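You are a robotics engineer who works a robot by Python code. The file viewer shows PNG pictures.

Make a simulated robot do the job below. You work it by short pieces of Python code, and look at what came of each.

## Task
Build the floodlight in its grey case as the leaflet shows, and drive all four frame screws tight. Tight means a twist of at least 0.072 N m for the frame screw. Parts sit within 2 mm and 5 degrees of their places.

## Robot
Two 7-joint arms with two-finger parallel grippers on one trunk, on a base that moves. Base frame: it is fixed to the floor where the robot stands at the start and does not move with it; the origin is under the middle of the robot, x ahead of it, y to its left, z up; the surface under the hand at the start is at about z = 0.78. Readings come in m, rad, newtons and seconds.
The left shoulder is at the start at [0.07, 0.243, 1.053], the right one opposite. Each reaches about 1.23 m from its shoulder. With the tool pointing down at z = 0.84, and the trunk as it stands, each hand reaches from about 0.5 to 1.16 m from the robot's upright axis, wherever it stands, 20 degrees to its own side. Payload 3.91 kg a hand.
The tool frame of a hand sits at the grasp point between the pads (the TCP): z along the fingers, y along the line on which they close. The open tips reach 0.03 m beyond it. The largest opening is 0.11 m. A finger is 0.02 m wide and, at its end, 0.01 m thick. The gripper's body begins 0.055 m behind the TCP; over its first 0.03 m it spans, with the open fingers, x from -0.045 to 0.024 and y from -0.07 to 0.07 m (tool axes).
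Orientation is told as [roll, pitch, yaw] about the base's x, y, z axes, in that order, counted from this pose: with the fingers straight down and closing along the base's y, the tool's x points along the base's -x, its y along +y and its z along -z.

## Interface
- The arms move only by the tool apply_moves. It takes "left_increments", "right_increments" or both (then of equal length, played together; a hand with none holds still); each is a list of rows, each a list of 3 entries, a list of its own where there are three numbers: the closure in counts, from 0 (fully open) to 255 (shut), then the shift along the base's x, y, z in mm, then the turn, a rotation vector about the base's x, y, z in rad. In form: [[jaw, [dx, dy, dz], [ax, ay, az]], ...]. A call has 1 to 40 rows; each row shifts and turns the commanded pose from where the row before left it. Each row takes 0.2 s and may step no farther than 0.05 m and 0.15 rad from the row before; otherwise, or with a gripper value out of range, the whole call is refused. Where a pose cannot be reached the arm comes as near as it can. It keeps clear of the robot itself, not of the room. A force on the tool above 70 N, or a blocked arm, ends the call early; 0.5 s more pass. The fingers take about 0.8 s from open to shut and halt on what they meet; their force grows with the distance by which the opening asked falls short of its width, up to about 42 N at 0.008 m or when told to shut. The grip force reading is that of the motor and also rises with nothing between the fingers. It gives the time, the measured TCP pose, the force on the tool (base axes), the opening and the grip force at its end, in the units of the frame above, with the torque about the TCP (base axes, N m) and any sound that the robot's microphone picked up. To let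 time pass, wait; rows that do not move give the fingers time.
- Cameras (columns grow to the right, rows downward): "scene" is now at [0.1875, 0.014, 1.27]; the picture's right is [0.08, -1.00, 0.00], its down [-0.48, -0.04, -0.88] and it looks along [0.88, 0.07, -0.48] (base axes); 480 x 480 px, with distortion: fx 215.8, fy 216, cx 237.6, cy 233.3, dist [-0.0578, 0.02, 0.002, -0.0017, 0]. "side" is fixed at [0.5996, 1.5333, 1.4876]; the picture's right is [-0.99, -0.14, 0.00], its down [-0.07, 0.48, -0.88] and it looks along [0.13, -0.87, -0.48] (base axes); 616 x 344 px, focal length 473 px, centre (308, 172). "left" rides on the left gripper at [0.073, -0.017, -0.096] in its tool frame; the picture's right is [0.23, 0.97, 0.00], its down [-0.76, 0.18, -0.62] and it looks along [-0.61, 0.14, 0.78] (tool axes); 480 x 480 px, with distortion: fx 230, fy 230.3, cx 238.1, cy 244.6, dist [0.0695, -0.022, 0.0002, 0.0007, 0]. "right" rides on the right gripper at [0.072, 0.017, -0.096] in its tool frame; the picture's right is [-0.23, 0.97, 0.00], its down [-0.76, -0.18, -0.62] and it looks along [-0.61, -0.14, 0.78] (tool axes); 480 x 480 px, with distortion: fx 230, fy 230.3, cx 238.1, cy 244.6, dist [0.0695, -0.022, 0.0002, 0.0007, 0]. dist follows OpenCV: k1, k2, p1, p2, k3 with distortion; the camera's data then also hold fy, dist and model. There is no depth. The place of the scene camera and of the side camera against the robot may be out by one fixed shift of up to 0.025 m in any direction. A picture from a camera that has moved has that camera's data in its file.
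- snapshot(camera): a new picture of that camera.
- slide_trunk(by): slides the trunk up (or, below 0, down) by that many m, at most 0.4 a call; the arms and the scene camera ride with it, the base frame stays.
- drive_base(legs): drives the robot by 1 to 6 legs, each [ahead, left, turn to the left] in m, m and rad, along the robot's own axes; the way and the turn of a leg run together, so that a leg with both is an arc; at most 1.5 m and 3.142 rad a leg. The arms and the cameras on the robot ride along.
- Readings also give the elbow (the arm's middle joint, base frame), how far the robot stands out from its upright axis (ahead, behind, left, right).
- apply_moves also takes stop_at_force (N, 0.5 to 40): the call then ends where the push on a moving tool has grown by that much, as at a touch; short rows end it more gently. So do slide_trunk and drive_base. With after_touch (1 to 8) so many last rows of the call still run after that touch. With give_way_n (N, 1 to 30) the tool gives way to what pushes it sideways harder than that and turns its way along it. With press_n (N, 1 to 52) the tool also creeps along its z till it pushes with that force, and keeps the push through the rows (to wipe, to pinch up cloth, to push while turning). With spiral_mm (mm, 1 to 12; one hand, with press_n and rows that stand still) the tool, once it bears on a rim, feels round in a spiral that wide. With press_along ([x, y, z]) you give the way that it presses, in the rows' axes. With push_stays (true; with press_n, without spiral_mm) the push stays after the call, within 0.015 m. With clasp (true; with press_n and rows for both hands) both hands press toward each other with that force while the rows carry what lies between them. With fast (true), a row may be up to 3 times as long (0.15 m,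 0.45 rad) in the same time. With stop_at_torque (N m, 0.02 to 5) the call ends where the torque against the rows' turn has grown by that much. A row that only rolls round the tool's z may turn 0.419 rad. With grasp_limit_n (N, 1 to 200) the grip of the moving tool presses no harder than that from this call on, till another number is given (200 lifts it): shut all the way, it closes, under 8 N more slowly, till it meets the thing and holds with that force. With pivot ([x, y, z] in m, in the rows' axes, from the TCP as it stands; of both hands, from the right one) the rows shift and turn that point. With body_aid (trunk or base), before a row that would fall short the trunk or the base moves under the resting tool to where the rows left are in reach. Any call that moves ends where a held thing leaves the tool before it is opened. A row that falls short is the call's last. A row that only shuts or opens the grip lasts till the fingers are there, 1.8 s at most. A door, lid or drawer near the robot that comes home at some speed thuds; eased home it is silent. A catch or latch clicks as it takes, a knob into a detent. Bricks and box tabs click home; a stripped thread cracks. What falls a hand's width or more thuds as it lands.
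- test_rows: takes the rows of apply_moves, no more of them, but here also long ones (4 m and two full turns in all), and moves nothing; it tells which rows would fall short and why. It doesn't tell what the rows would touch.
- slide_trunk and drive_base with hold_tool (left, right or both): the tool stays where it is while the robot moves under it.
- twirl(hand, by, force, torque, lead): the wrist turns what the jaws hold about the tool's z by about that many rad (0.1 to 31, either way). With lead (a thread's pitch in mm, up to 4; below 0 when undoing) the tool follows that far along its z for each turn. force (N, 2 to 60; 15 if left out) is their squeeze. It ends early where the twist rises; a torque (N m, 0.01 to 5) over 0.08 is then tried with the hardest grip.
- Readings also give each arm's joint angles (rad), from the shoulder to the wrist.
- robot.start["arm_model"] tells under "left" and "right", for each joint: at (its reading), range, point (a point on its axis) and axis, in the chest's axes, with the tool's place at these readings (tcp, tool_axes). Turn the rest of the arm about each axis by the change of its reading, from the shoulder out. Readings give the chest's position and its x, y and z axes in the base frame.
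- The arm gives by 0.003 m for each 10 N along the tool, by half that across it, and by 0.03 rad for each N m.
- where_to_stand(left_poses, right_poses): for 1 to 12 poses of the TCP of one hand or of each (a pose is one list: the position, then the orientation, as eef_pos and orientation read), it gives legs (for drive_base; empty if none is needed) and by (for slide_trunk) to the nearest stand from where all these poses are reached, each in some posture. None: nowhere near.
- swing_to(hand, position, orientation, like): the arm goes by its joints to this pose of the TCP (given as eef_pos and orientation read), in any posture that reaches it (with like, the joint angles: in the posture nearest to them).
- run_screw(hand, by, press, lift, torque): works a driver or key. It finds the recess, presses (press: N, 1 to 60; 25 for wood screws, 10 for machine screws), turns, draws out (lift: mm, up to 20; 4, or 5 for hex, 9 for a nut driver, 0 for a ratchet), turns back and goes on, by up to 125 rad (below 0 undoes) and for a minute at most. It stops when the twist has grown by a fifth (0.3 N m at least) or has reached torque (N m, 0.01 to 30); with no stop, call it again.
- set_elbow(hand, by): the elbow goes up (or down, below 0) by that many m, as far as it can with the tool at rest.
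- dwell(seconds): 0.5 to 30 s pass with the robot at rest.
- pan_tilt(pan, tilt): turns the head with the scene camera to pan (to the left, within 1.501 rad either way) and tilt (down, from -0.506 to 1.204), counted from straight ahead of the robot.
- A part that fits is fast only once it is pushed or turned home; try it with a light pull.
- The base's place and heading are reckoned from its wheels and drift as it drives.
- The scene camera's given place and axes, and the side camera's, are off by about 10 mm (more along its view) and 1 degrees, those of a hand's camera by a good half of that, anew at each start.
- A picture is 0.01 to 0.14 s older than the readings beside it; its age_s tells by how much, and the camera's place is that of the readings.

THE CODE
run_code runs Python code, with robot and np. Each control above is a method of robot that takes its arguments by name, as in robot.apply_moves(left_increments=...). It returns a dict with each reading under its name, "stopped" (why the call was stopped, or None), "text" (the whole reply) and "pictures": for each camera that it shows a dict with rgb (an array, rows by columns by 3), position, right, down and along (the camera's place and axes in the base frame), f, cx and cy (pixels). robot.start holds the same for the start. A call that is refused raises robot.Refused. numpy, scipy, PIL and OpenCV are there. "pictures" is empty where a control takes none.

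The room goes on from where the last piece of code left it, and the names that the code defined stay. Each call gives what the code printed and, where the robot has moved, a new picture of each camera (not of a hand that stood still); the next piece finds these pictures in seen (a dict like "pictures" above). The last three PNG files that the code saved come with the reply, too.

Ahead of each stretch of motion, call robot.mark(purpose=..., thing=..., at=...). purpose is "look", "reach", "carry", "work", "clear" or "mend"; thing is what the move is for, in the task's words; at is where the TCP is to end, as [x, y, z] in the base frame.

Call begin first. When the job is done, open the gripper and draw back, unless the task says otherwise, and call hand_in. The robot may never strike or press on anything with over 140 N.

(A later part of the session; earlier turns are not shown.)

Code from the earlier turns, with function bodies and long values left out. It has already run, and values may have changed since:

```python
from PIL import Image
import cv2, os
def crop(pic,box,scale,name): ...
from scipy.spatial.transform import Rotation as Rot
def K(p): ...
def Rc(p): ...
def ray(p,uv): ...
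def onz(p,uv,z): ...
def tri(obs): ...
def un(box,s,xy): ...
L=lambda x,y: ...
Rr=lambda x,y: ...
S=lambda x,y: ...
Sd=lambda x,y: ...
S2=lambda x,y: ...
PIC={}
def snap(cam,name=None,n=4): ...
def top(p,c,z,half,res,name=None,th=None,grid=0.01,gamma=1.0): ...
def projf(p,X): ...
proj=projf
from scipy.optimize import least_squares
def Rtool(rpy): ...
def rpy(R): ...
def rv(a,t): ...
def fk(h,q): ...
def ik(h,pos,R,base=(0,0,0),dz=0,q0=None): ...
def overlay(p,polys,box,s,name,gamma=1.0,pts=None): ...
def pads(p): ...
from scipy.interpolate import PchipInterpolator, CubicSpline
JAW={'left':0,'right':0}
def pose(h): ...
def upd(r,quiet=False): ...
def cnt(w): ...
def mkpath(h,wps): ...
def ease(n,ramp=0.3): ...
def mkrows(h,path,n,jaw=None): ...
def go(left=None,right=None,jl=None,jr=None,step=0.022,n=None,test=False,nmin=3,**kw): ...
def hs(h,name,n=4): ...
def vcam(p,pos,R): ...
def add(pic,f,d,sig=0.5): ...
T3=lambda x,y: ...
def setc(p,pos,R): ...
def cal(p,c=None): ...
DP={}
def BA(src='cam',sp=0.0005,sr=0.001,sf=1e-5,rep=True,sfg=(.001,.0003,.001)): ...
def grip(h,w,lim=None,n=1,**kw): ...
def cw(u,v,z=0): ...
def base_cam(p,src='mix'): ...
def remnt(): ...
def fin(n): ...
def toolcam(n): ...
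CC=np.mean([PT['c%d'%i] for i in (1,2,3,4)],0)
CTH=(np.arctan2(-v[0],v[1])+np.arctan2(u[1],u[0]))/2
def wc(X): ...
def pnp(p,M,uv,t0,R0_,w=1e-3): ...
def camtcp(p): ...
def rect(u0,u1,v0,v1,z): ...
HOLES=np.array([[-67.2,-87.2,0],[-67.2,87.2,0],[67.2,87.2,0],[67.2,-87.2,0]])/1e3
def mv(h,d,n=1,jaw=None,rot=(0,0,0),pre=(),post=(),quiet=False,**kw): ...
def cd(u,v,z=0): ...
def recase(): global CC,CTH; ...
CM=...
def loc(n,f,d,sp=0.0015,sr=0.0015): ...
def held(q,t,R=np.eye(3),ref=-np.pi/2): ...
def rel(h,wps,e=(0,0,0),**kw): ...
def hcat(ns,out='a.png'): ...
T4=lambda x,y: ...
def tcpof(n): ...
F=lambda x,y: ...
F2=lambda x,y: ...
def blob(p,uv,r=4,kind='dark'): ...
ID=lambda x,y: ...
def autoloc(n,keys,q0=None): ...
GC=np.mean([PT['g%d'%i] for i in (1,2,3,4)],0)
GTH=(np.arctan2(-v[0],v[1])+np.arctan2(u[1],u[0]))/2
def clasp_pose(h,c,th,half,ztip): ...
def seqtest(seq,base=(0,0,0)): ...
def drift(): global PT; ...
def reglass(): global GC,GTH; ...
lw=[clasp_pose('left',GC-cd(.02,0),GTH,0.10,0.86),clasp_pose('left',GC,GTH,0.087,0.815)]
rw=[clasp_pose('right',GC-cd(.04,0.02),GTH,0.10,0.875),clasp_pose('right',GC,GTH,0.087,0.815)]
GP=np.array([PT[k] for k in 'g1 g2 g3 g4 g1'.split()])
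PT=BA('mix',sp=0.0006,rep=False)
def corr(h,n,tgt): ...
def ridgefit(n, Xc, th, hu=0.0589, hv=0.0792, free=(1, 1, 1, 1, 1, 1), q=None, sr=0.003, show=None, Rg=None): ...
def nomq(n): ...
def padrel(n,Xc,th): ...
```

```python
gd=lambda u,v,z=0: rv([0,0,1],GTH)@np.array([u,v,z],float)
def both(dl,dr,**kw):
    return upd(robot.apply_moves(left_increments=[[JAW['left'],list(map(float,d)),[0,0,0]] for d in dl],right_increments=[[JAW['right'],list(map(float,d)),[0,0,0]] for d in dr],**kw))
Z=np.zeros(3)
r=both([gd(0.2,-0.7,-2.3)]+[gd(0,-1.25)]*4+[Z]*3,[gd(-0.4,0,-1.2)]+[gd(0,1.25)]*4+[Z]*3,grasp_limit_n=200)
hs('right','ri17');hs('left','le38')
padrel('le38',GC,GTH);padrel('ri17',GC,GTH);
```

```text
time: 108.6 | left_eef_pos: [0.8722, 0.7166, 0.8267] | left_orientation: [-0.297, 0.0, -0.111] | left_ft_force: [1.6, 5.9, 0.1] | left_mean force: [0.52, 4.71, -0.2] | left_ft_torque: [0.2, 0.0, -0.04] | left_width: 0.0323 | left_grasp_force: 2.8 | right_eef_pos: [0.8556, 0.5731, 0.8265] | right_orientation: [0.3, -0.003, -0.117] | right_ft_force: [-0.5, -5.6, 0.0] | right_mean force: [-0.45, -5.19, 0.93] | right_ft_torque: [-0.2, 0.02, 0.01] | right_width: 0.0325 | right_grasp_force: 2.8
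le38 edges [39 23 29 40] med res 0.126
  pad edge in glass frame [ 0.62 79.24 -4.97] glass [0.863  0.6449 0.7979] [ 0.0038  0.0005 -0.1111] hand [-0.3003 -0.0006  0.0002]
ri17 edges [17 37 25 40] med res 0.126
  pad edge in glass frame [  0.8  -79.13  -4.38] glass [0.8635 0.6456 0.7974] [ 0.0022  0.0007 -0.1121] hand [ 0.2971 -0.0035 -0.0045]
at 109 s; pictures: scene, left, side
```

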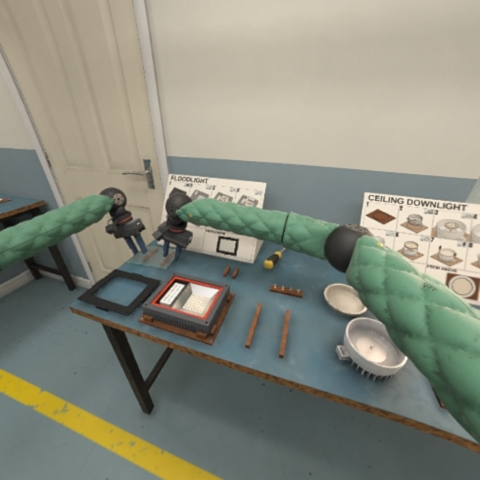

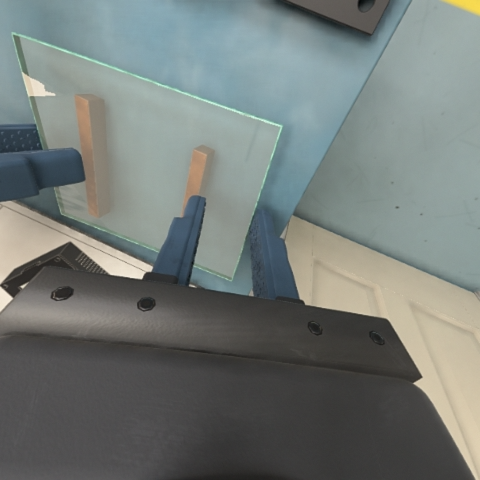

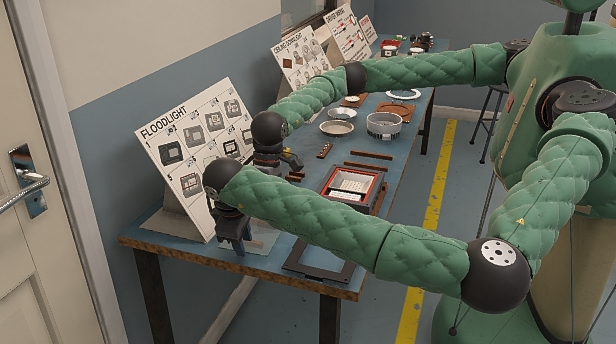

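```python
robot.mark(purpose="carry",thing="glass",at=clasp_pose('right',CC,CTH,0.079,0.834)[0].tolist())
U=np.array([0,0,1.])
r=both([gd(0,-1.3)]*2+[1*U,2*U,3*U,2*U]+[Z]*3,[gd(0,1.3)]*2+[1*U,2*U,3*U,2*U]+[Z]*3)
hs('right','ri18');hs('left','le39')
padrel('le39',GC+[0,0,.008],GTH);padrel('ri18',GC+[0,0,.008],GTH);
```

```text
time: 110.5 | left_eef_pos: [0.8721, 0.7168, 0.8344] | left_orientation: [-0.289, 0.001, -0.111] | left_ft_force: [1.4, 10.3, -0.5] | left_mean force: [1.57, 10.04, -1.33] | left_ft_torque: [0.31, -0.03, 0.0] | left_width: 0.0328 | left_grasp_force: 4.8 | right_eef_pos: [0.8557, 0.5755, 0.8346] | right_orientation: [0.292, -0.002, -0.117] | right_ft_force: [-1.3, -10.0, -0.8] | right_mean force: [-1.03, -9.91, -0.74] | right_ft_torque: [-0.37, 0.06, 0.03] | right_width: 0.0333 | right_grasp_force: 4.9
le39 edges [40 25 31 40] med res 0.129
  pad edge in glass frame [ 0.61 79.18 -4.93] glass [0.8626 0.6448 0.8059] [ 0.0008  0.0027 -0.112 ] hand [-0.2904 -0.0026  0.0014]
ri18 edges [16 34 27 40] med res 0.12299999999999998
  pad edge in glass frame [  0.74 -79.21  -3.79] glass [0.864  0.6468 0.805 ] [ 0.0006 -0.0011 -0.1108] hand [ 0.2905 -0.0014 -0.0067]
at 111 s; pictures: scene, right, left, side
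```

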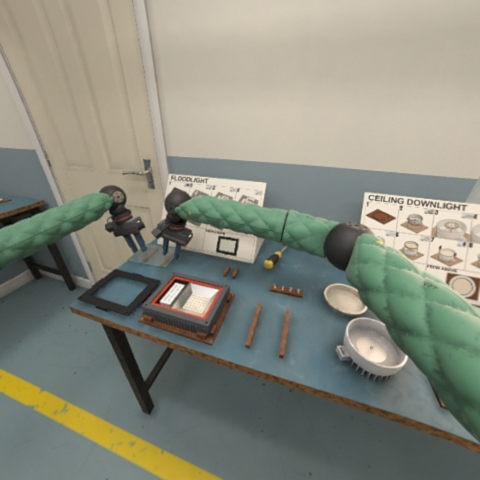

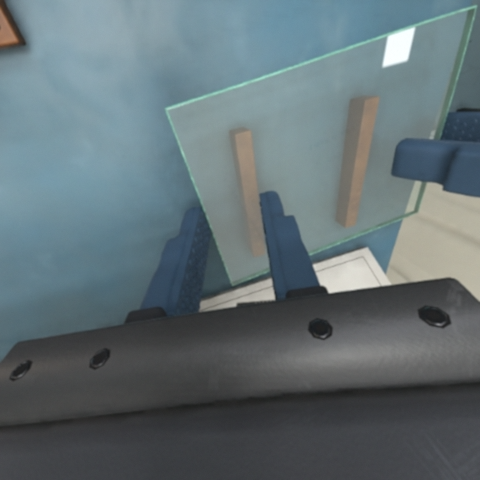

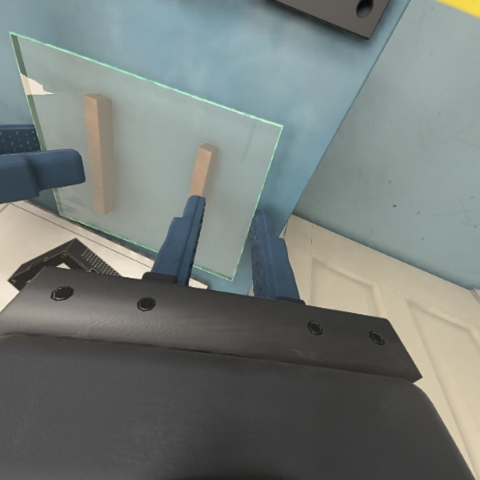

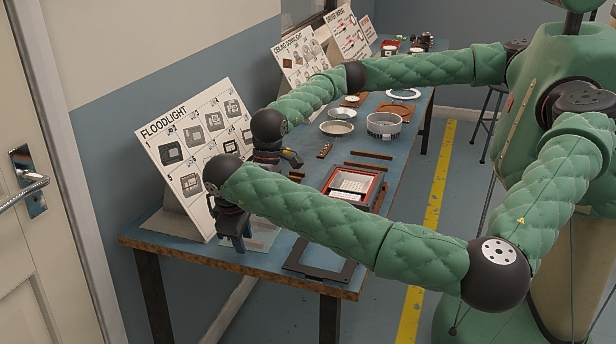

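```python
def rigid(c0,wps,dth,n,tail=0,**kw):
    Ps=np.array([c0]+list(wps));d=np.linalg.norm(np.diff(Ps,axis=0),axis=1);s=np.r_[0,np.cumsum(d)]/d.sum();e=ease(n);c=PchipInterpolator(s,Ps)(e)
    w=np.array([0,0,dth]) if np.isscalar(dth) else np.array(dth);rows={}
    for h,sg in (('left',1),('right',-1)):
        r0=pose(h)[0]-c0-cd(0,sg*0.004);p=c+Rot.from_rotvec(e[:,None]*w).apply(r0)
        rows[h+'_increments']=[[JAW[h],((p[i+1]-p[i])*1e3).tolist(),(w*(e[i+1]-e[i])).tolist()] for i in range(n)]+[[JAW[h],[0,0,0],[0,0,0]]]*tail
    return upd(robot.apply_moves(**rows,**kw))
c0=np.array([0.8632,0.6456,0.8056]);c1=c0+cd(-0.015,-0.012,0.045)
rigid(c0,[c0+cd(-0.003,-0.002,0.025),c1],0,8)
hs('right','ri19');hs('left','le40')
a=padrel('le40',c1,GTH);b=padrel('ri19',c1,GTH)
```

```text
time: 112.6 | left_eef_pos: [0.8565, 0.7084, 0.8774] | left_orientation: [-0.287, 0.001, -0.108] | left_ft_force: [1.0, 10.9, -0.9] | left_ft_torque: [0.34, -0.06, -0.03] | left_width: 0.0328 | left_grasp_force: 5.6 | right_eef_pos: [0.84, 0.5659, 0.8803] | right_orientation: [0.292, -0.002, -0.119] | right_ft_force: [-1.6, -10.8, -0.8] | right_ft_torque: [-0.38, 0.07, 0.09] | right_width: 0.0332 | right_grasp_force: 5.2
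le40 edges [36 19 26 40] med res 0.12299999999999998
  pad edge in glass frame [ 0.58 79.09 -5.1 ] glass [0.8477 0.6368 0.8502] [-0.0069 -0.0081 -0.1085] hand [-0.2806  0.0081  0.0001]
ri19 edges [13 26 17 40] med res 0.129
  pad edge in glass frame [  0.72 -79.07  -3.16] glass [0.8476 0.6374 0.8496] [-0.0019 -0.0069 -0.1091] hand [ 0.2928  0.0041 -0.009 ]
at 113 s; pictures: scene, right, left, side
```

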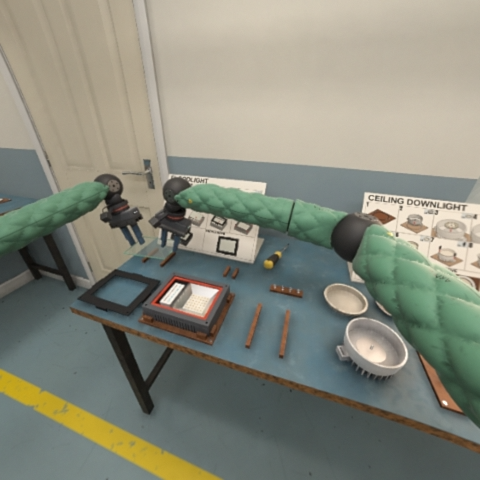

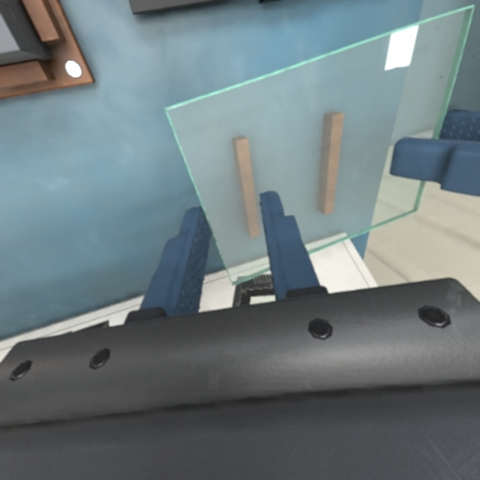

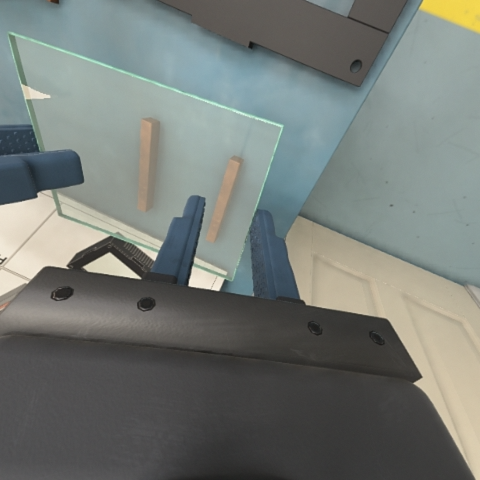

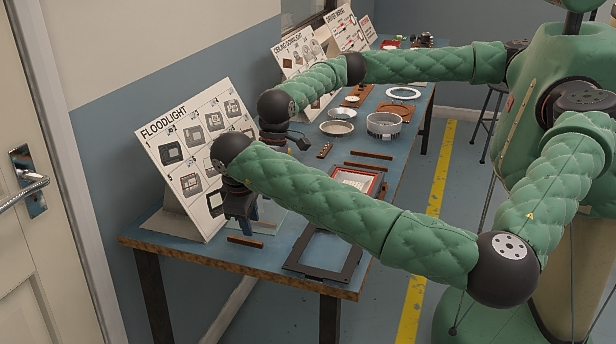

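```python
def padrel(n,Xc,th,sr=0.05):
    q=nomq(n);c,R=ridgefit(n,Xc,th,q=q,sr=sr);s=1 if q['cam']=='left' else -1
    print('  pad edge in glass frame',((q['tcp']+q['R']@np.array([0,s*q['w']/2,0.03])-c)@R*1e3).round(2),'glass',c,Rot.from_matrix(R).as_euler('xyz'),'hand',rpy(R.T@q['R']));return c,R
for n,c in (('ri17',GC),('ri18',c0),('ri19',c1),('le38',GC),('le39',c0),('le40',c1)): padrel(n,c,GTH)
ims=[]
for box in [(160,98,184,122),(218,268,242,292)]:
    ims.append(np.hstack([np.array(Image.fromarray(PIC[n]['rgb']).crop(box).resize((432,432),Image.BICUBIC)) for n in ('ri17','ri18','ri19')]))
Image.fromarray(np.vstack(ims)).save('a.png')
```

```text
ri17 edges [17 37 25 40] med res 0.126
  pad edge in glass frame [  0.78 -79.14  -4.27] glass [0.8635 0.6456 0.7974] [ 0.0031  0.0002 -0.112 ] hand [ 0.2962 -0.0031 -0.0046]
ri18 edges [16 34 27 40] med res 0.12299999999999998
  pad edge in glass frame [  0.73 -79.21  -3.66] glass [0.864  0.6468 0.805 ] [ 0.0016 -0.0016 -0.1107] hand [ 0.2895 -0.0009 -0.0068]
ri19 edges [13 26 17 40] med res 0.129
  pad edge in glass frame [  0.7  -79.07  -3.08] glass [0.8476 0.6374 0.8495] [-0.0012 -0.0079 -0.1091] hand [ 0.2921  0.0051 -0.0091]
le38 edges [39 23 29 40] med res 0.12299999999999998
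  pad edge in glass frame [ 0.64 79.24 -5.04] glass [0.863  0.6449 0.798 ] [ 0.0044  0.0009 -0.111 ] hand [-0.3008 -0.0011  0.    ]
le39 edges [40 25 31 40] med res 0.126
  pad edge in glass frame [ 0.62 79.17 -4.99] glass [0.8626 0.6448 0.8059] [ 0.0012  0.003  -0.112 ] hand [-0.2908 -0.0029  0.0013]
le40 edges [36 19 26 40] med res 0.12
  pad edge in glass frame [ 0.48 79.15 -4.65] glass [0.8477 0.6367 0.85  ] [-0.0102 -0.0111 -0.1089] hand [-0.2773  0.0111  0.0005]
at 113 s; pictures: a.png
```

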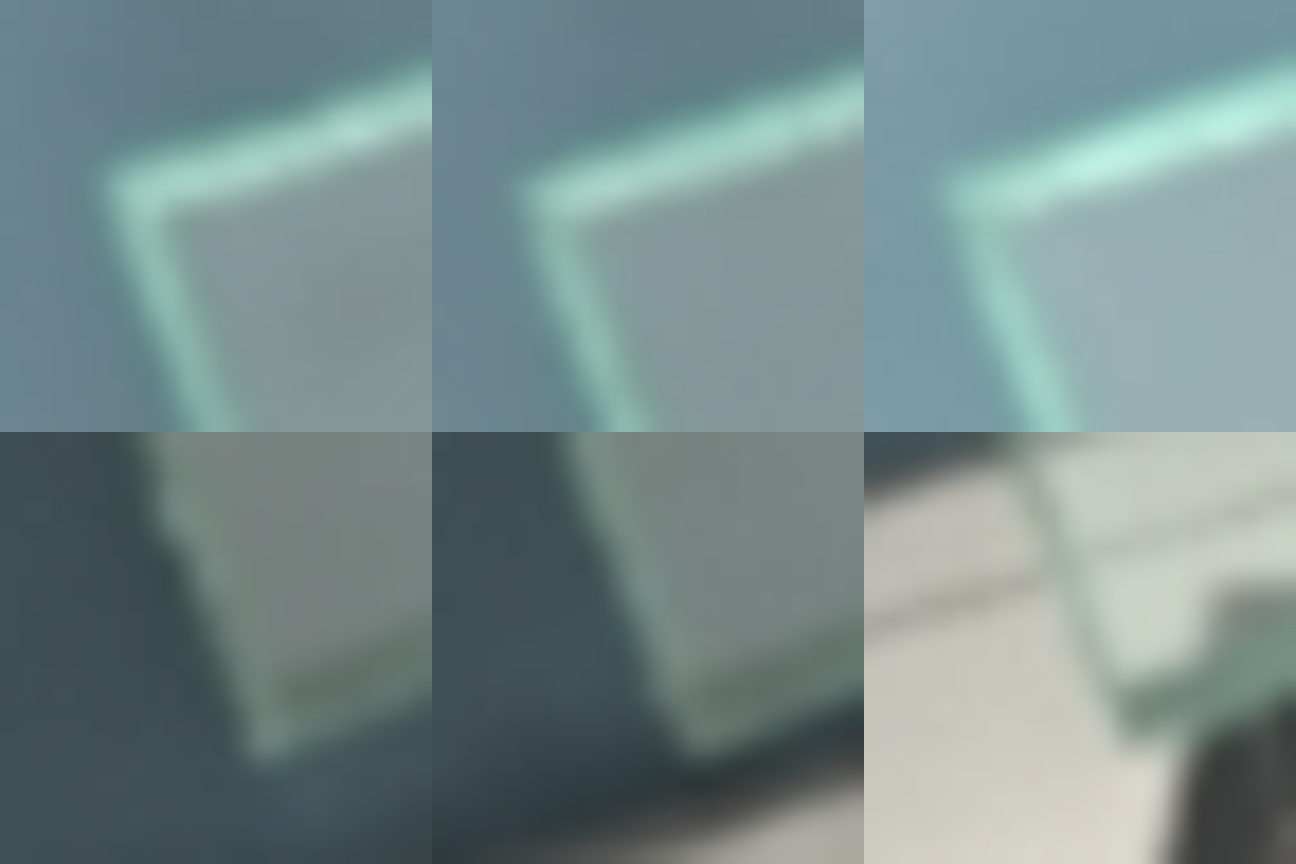

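```python
def strip(ns,box,s,gam=0.7): return np.hstack([np.array(Image.fromarray((255*(PIC[n]['rgb']/255.)**gam).astype(np.uint8)).crop(box).resize(((box[2]-box[0])*s,(box[3]-box[1])*s),Image.BICUBIC)) for n in ns])
Image.fromarray(np.vstack([strip(['le38','le39','le40'],(15,115,60,160),11),strip(['ri17','ri18','ri19'],(420,100,465,145),11)])).save('a.png')
```

```text
at 113 s; pictures: a.png
```

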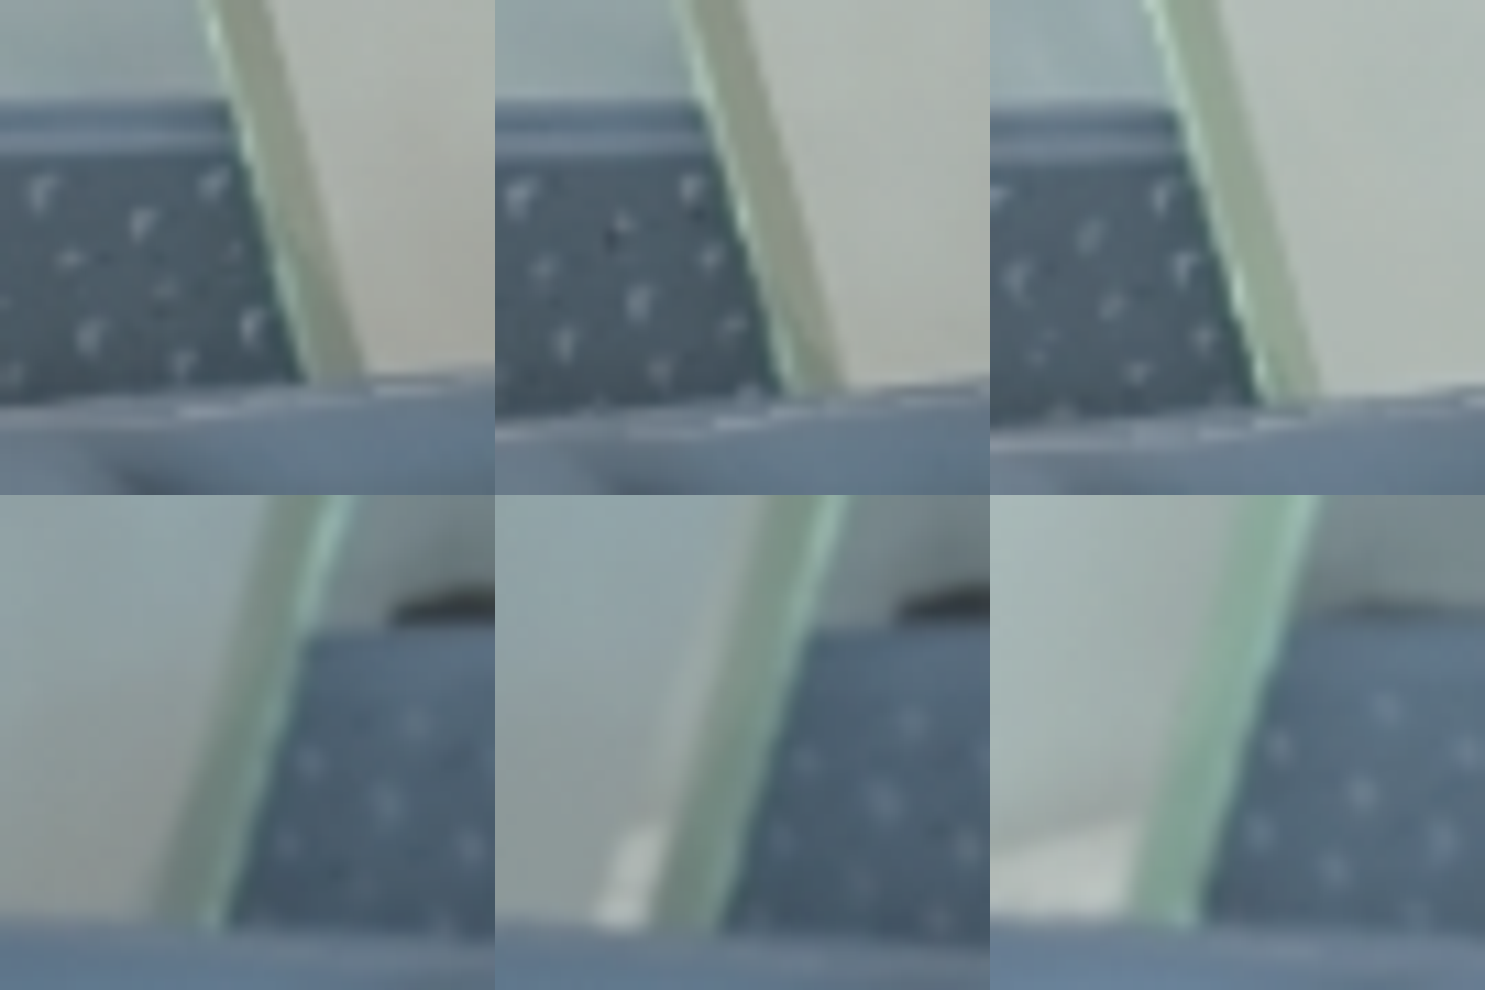

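```python
c1=np.array([0.8477,0.637,0.85])
rigid(c1,[c1+(CC-c1)*[.25,.25,0]+[0,0,0.012],c1+(CC-c1)*[.88,.88,0]+[0,0,0.010],CC+[0,0,0.018]],CTH+0.109,24)
hs('right','ri20');hs('left','le41')
overlay(fin('ri20'),[],(0,0,480,330),3,'a.png',1,pts=[cw(*h) for h in HOLES]);overlay(fin('le41'),[],(0,0,480,330),3,'b.png',1,pts=[cw(*h) for h in HOLES])
a=padrel('le41',CC+[0,0,0.018],CTH);b=padrel('ri20',CC+[0,0,0.018],CTH)
```

```text
time: 117.8 | left_eef_pos: [0.6659, 0.5139, 0.8792] | left_orientation: [-0.29, -0.001, -0.185] | left_ft_force: [2.5, 11.8, -1.3] | left_ft_torque: [0.36, -0.1, -0.01] | left_width: 0.0331 | left_grasp_force: 5.9 | right_eef_pos: [0.638, 0.373, 0.8797] | right_orientation: [0.29, -0.001, -0.195] | right_ft_force: [-2.0, -10.7, -0.4] | right_ft_torque: [-0.4, 0.06, 0.06] | right_width: 0.0333 | right_grasp_force: 6.0
le41 edges [39 25 33 40] med res 0.12299999999999998
  pad edge in glass frame [ 0.47 79.26 -4.55] glass [0.6512 0.4427 0.8504] [ 0.      0.0019 -0.1907] hand [-0.2902 -0.0027  0.0062]
ri20 edges [18 40 31 40] med res 0.132
  pad edge in glass frame [  0.87 -78.84  -4.65] glass [0.6509 0.4434 0.8508] [-0.0023  0.0055 -0.1905] hand [ 0.2914 -0.007  -0.0039]
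at 118 s; pictures: scene, right, left, side, a.png, b.png
```

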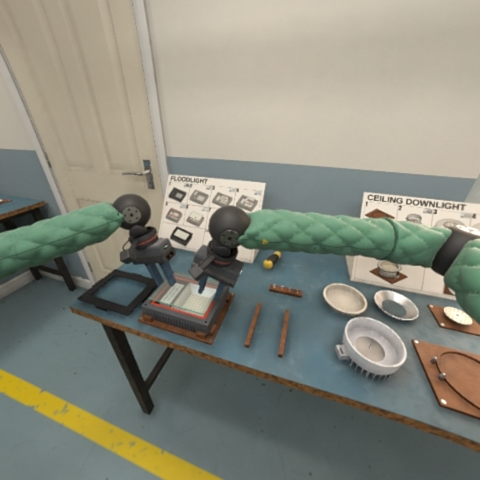

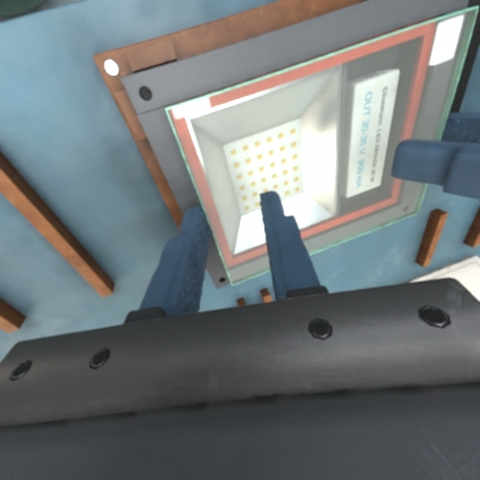

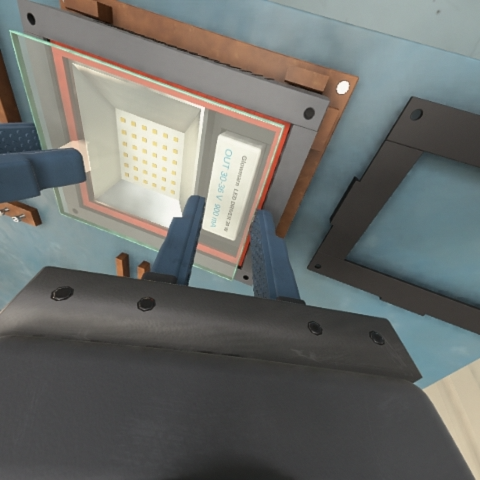

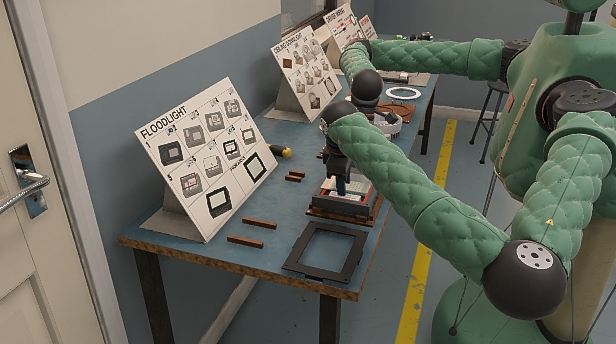

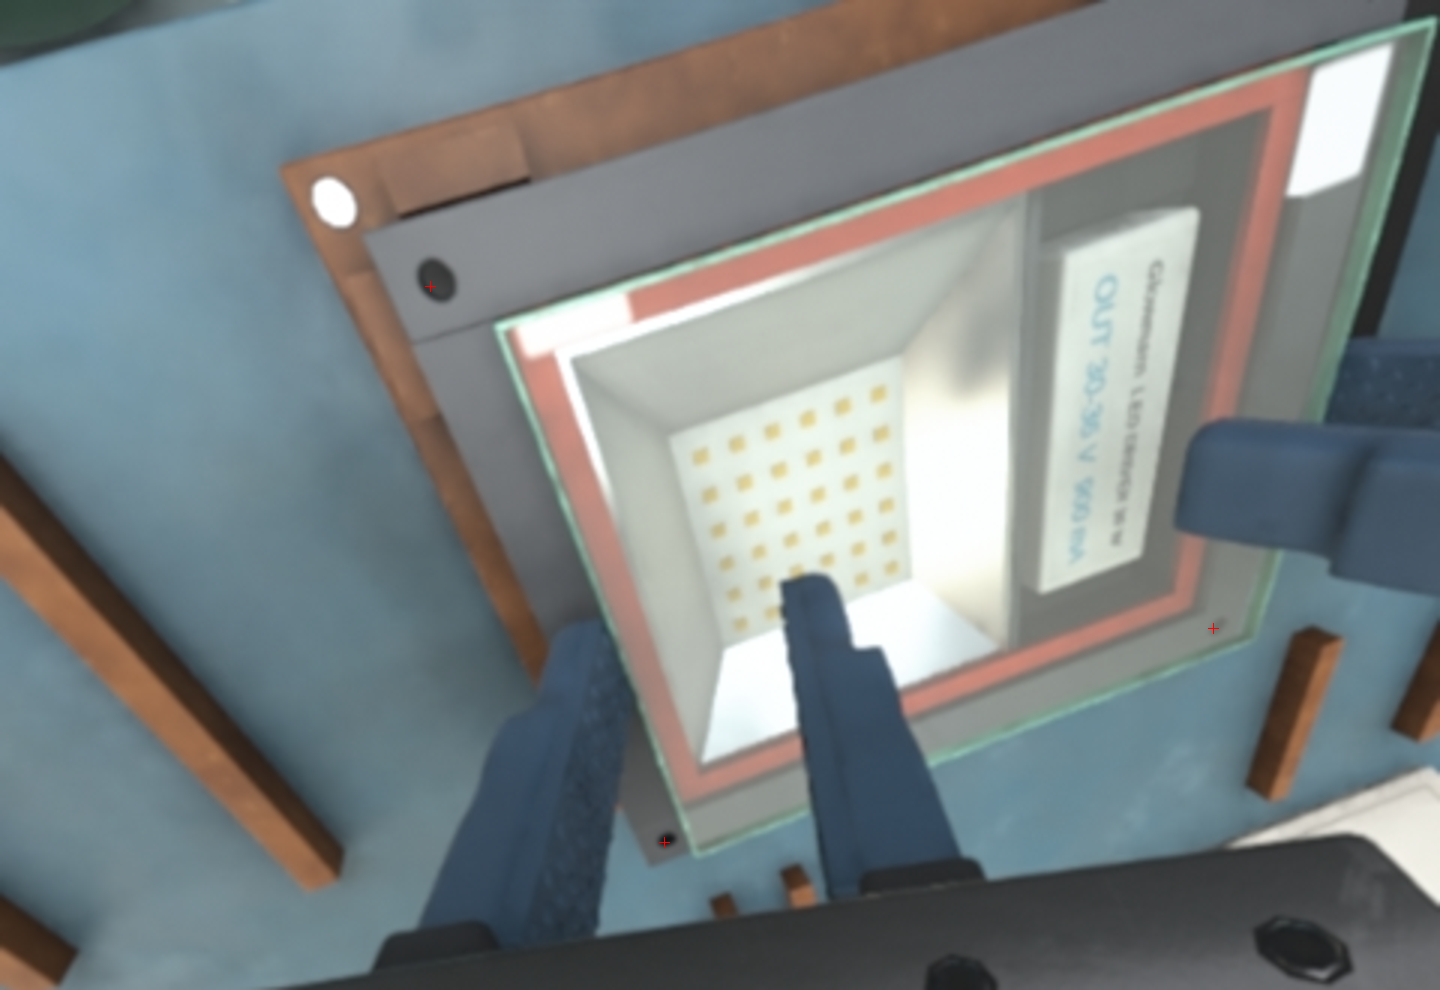

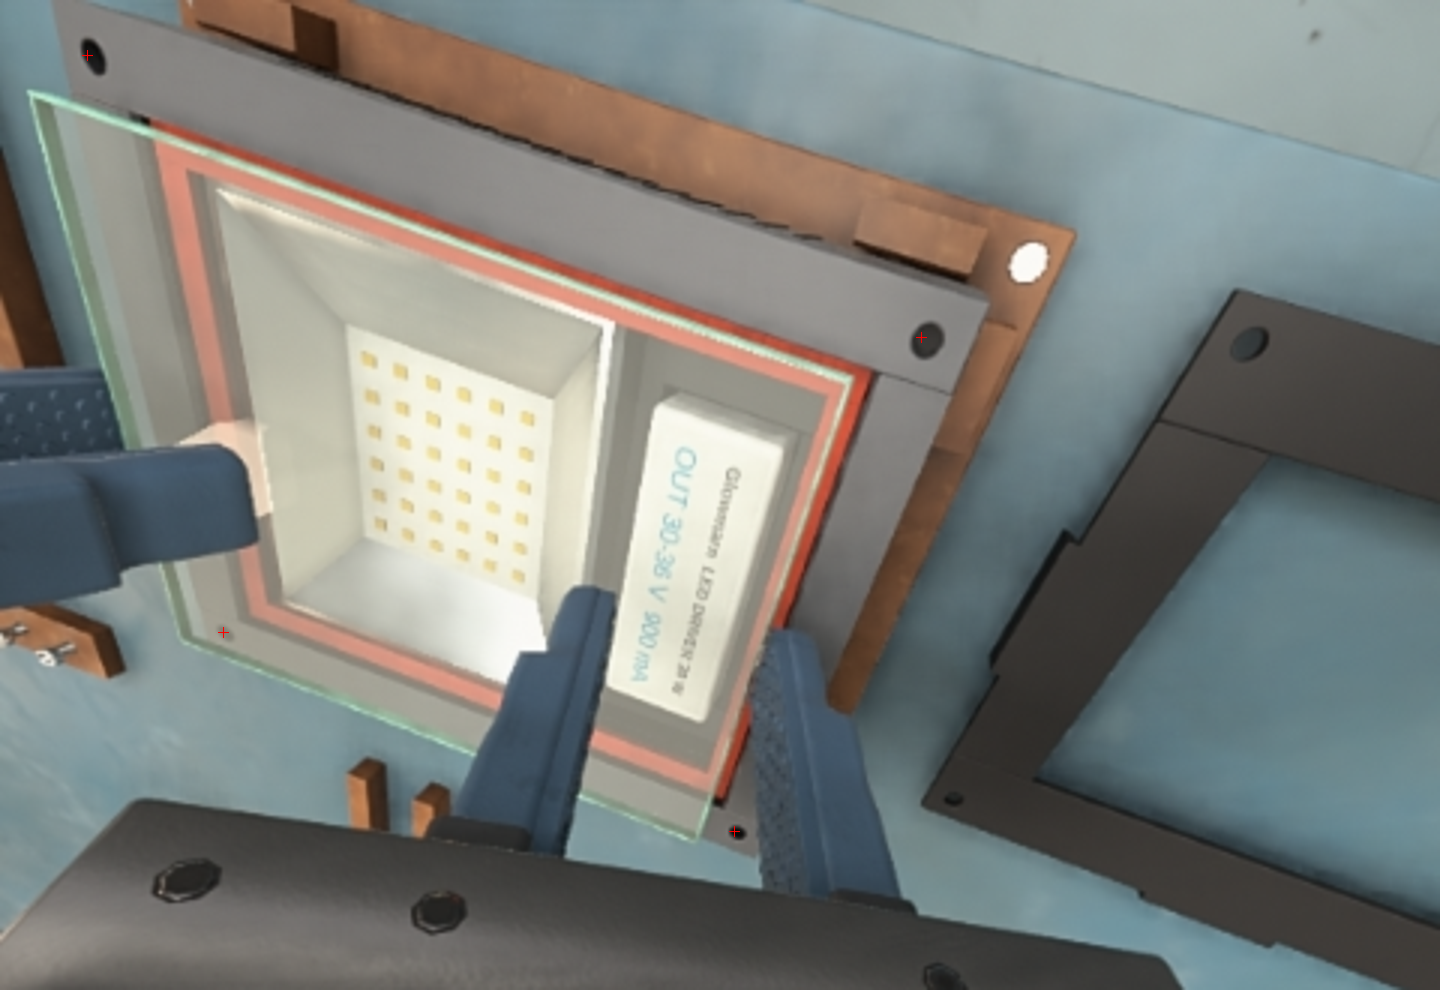

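```python
def circ(q,X,rad,sign,uv0=None,rng=(0.55,1.5),img=None):
    # centre of a level circle; sign +1: dark inside
    g=q['rgbf'].mean(2) if img is None else img;a=np.linspace(0,2*np.pi,40,endpoint=False)
    c=proj(q,X)[0];E=proj(q,X+rad*np.c_[np.cos(a),np.sin(a),0*a])-c;uv=c if uv0 is None else np.array(uv0,float)
    # coarse search
    best=None
    for dx in np.arange(-4,4.1,1):
        for dy in np.arange(-4,4.1,1):
            P_=uv+[dx,dy]+np.array([0.7,1.35])[:,None,None]*E;v=cv2.remap(g,P_[...,0].astype(np.float32),P_[...,1].astype(np.float32),cv2.INTER_LINEAR);sc=sign*(v[1]-v[0]).mean()
            if best is None or sc>best[0]: best=(sc,dx,dy)
    uv=uv+best[1:];k=np.arange(rng[0],rng[1],0.02)
    for it in range(2):
        P_=uv+k[None,:,None]*E[:,None,:];v=cv2.remap(g,P_[...,0].astype(np.float32),P_[...,1].astype(np.float32),cv2.INTER_CUBIC)
        d=np.clip(sign*np.gradient(v,axis=1),0,None)**3;kk=(d*k).sum(1)/(d.sum(1)+1e-9);N=E/np.linalg.norm(E,axis=1)[:,None]**2
        s=least_squares(lambda x:N@x[:2]+x[2]-kk,[0,0,1],loss='cauchy',f_scale=0.05);uv=uv+s.x[:2]
    return uv,s.x[2]*rad
def autoloc(n,keys,q0=None,**kw):
    q0=fin(n) if q0 is None else dict(q0,rgbf=PIC[n]['rgbf']);d={};rr={}
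    for k in keys:
        X=cw(*(np.array(CM[k])/1e3)) if k in CM else PT[k];uv=proj(q0,X)[0]
        if not(8<uv[0]<472 and 8<uv[1]<300): continue
        if k[0]=='L': d[k]=blob(PIC[n],uv,max(np.linalg.norm(proj(q0,[X+cd(.004,0),X+cd(0,.004)])-uv,axis=1)),'yellow')
        else: d[k],r_=circ(q0,X,*{'c':(.0026,1),'j':(.0044,-1)}[k[0]]);rr[k]=round(float(r_)*1e3,2)
    print(rr,list(d));return loc(n,ID,d,**kw)
def glassrel(nl,nr,z):
    out=[]
    for n,keys in ((nl,['c1','c2','c3','j2','L1','L2','L3','L4']),(nr,['c1','c4','c3','j1','L1','L2','L3','L4'])):
        q=autoloc(n,keys);c,R=ridgefit(n,CC+[0,0,z],CTH,q=q,sr=0.01);e=Rot.from_matrix(rv([0,0,1],-CTH)@R).as_euler('xyz')
        print('   GLASS',(wc(c)*1e3).round(2),(e*1e3).round(1));out.append(np.r_[wc(c)*1e3,e])
    return np.mean(out,0)
g=glassrel('le41','ri20',0.019)
```

```text
{'c1': 2.68, 'c2': 2.85, 'c3': 2.55, 'j2': 3.53} ['c1', 'c2', 'c3', 'j2', 'L1', 'L2', 'L3', 'L4']
loc corr [ 0.05 -0.99 -0.75 -1.76  0.59  0.98] res [-1.  -0.5 -0.3 -0.4 -0.1  0.2 -0.9  0.1  0.8  0.2  1.4  0.3  0.6  0.2  0.3  0. ]
le41 edges [39 25 33 40] med res 0.126
   GLASS [-1.25 -2.01 18.44] [-1.9  2.2 -2.2]
{'c1': 2.83, 'c4': 2.36, 'c3': 2.63, 'j1': 3.63} ['c1', 'c4', 'c3', 'j1', 'L1', 'L2', 'L3', 'L4']
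loc corr [ 0.35 -1.39 -0.78  0.03 -1.53  0.95] res [ 0.  -0.2  0.2  0.1  0.4 -0.1  0.3  0.  -0.3  0.2 -0.4 -0.  -0.1  0.  -0.2 -0. ]
ri20 edges [18 40 31 40] med res 0.135
   GLASS [-1.36 -1.71 18.7 ] [-1.9  3.9 -1.9]
at 118 s; pictures: none, as the robot has not moved
```

```python
D=[cd(0.5,0.8,-2),cd(0.5,0.7,-3),cd(0,0,-2.5),cd(0,0,-1.5),Z]
both(D,D)
hs('right','ri21');hs('left','le42');g=glassrel('le42','ri21',0.0095)
```

```text
time: 118.9 | left_eef_pos: [0.6668, 0.5145, 0.871] | left_orientation: [-0.29, -0.001, -0.185] | left_ft_force: [1.3, 11.9, -0.9] | left_ft_torque: [0.4, -0.03, -0.04] | left_width: 0.0331 | left_grasp_force: 6.4 | right_eef_pos: [0.6395, 0.3729, 0.87] | right_orientation: [0.288, 0.0, -0.194] | right_ft_force: [-1.7, -11.9, -1.1] | right_ft_torque: [-0.4, 0.03, 0.02] | right_width: 0.0333 | right_grasp_force: 6.2
{'c1': 2.67, 'c2': 2.83, 'c3': 2.57, 'j2': 3.59} ['c1', 'c2', 'c3', 'j2', 'L1', 'L2', 'L3', 'L4']
loc corr [ 0.62 -1.26 -0.36 -2.13  1.22  1.61] res [-1.1 -0.6 -0.4 -0.4 -0.1  0.2 -1.   0.1  0.9  0.3  1.4  0.4  0.8  0.3  0.4  0. ]
le42 edges [40 24 32 40] med res 0.126
   GLASS [-0.02 -1.02  9.64] [ 8.   2.6 -4.4]
{'c1': 2.8, 'c4': 2.35, 'c3': 2.85, 'j1': 3.65} ['c1', 'c4', 'c3', 'j1', 'L1', 'L2', 'L3', 'L4']
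loc corr [-0.63 -0.85 -0.58 -1.27 -0.11 -1.52] res [-0.2 -0.2  0.5  0.2 -0.5  0.3  0.2 -0.  -0.1 -0.  -0.2 -0.1  0.3 -0.   0.   0.2]
ri21 edges [18 40 31 40] med res 0.126
   GLASS [ 0.02 -0.75  9.58] [ 7.1 10.  -5.5]
at 119 s; pictures: scene, right, left, side
```

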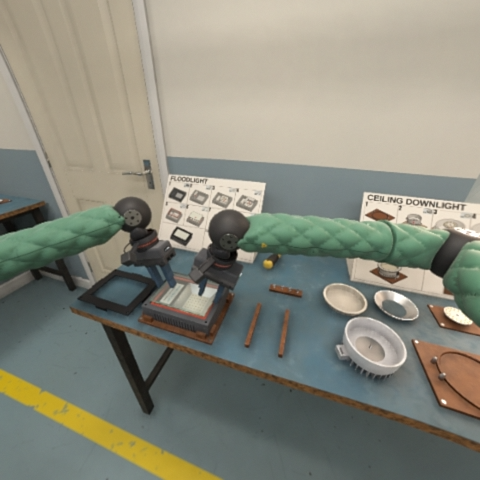

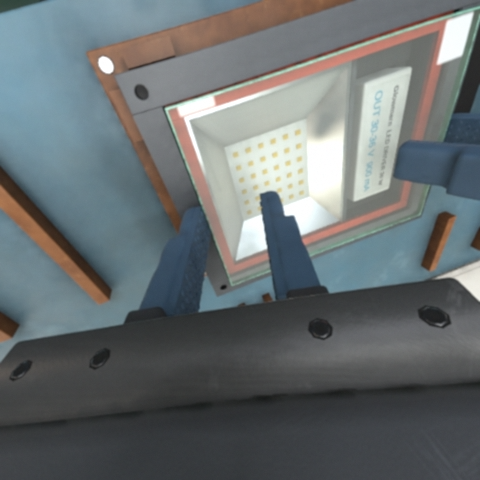

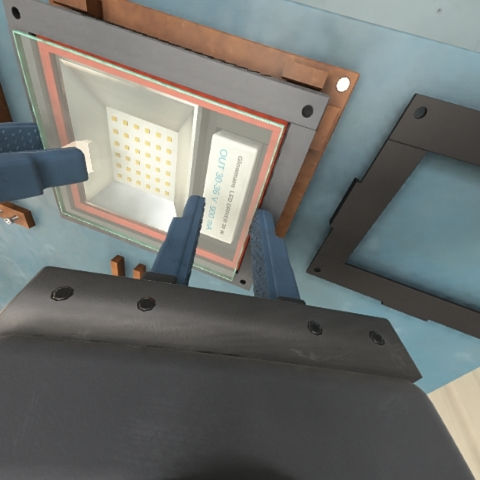

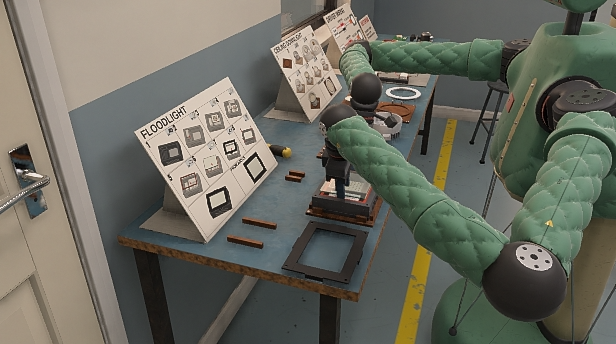

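```python
both([cd(0,0.4,-1.4),cd(0,0.3,-1.2),cd(0,0,-1.0),Z,Z],[cd(0.3,0.4,-1.0),cd(0.2,0.3,-0.9),cd(0,0,-0.7),Z,Z])
hs('right','ri22');hs('left','le43');g=glassrel('le43','ri22',0.0065)
overlay(fin('ri22'),[],(120,0,480,300),4,'a.png');overlay(fin('le43'),[],(0,0,360,300),4,'b.png');
```

```text
time: 120.0 | left_eef_pos: [0.6684, 0.5146, 0.8675] | left_orientation: [-0.286, -0.002, -0.187] | left_ft_force: [1.9, 10.0, -0.1] | left_mean force: [1.51, 9.98, -0.08] | left_ft_torque: [0.35, -0.02, -0.06] | left_width: 0.0327 | left_grasp_force: 4.8 | right_eef_pos: [0.6392, 0.374, 0.869] | right_orientation: [0.29, -0.003, -0.196] | right_ft_force: [-1.5, -10.4, -0.5] | right_mean force: [-1.79, -9.68, -0.78] | right_ft_torque: [-0.36, 0.01, -0.03] | right_width: 0.0332 | right_grasp_force: 5.5
{'c2': 2.81, 'c3': 2.53, 'j2': 3.52} ['c2', 'c3', 'j2', 'L1', 'L2', 'L3', 'L4']
loc corr [-0.37 -0.53 -1.53 -0.39 -1.96  2.05] res [ 0.1 -0.4 -0.2  0.5 -0.7 -0.2 -0.1 -0.1  0.9  0.1  0.3  0.3 -0.3 -0. ]
le43 edges [40 25 32 40] med res 0.12
   GLASS [ 0.6  -0.57  6.51] [-2.7  1.2 -5.4]
{'c1': 2.81, 'c4': 2.41, 'c3': 3.0, 'j1': 3.6} ['c1', 'c4', 'c3', 'j1', 'L1', 'L2', 'L3', 'L4']
loc corr [ 0.1  -0.51 -0.34 -1.75 -2.09  8.54] res [ 0.3 -0.1 -0.7  0.4  1.5 -3.3  0.6 -0.4 -0.3  0.6 -0.5  1.1 -0.4  0.9 -0.7  0.6]
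ri22 edges [17 40 31 37] med res 0.132
   GLASS [-0.29  0.21  7.1 ] [-7.6  5.   0.1]
at 120 s; pictures: scene, left, side, a.png, b.png
```

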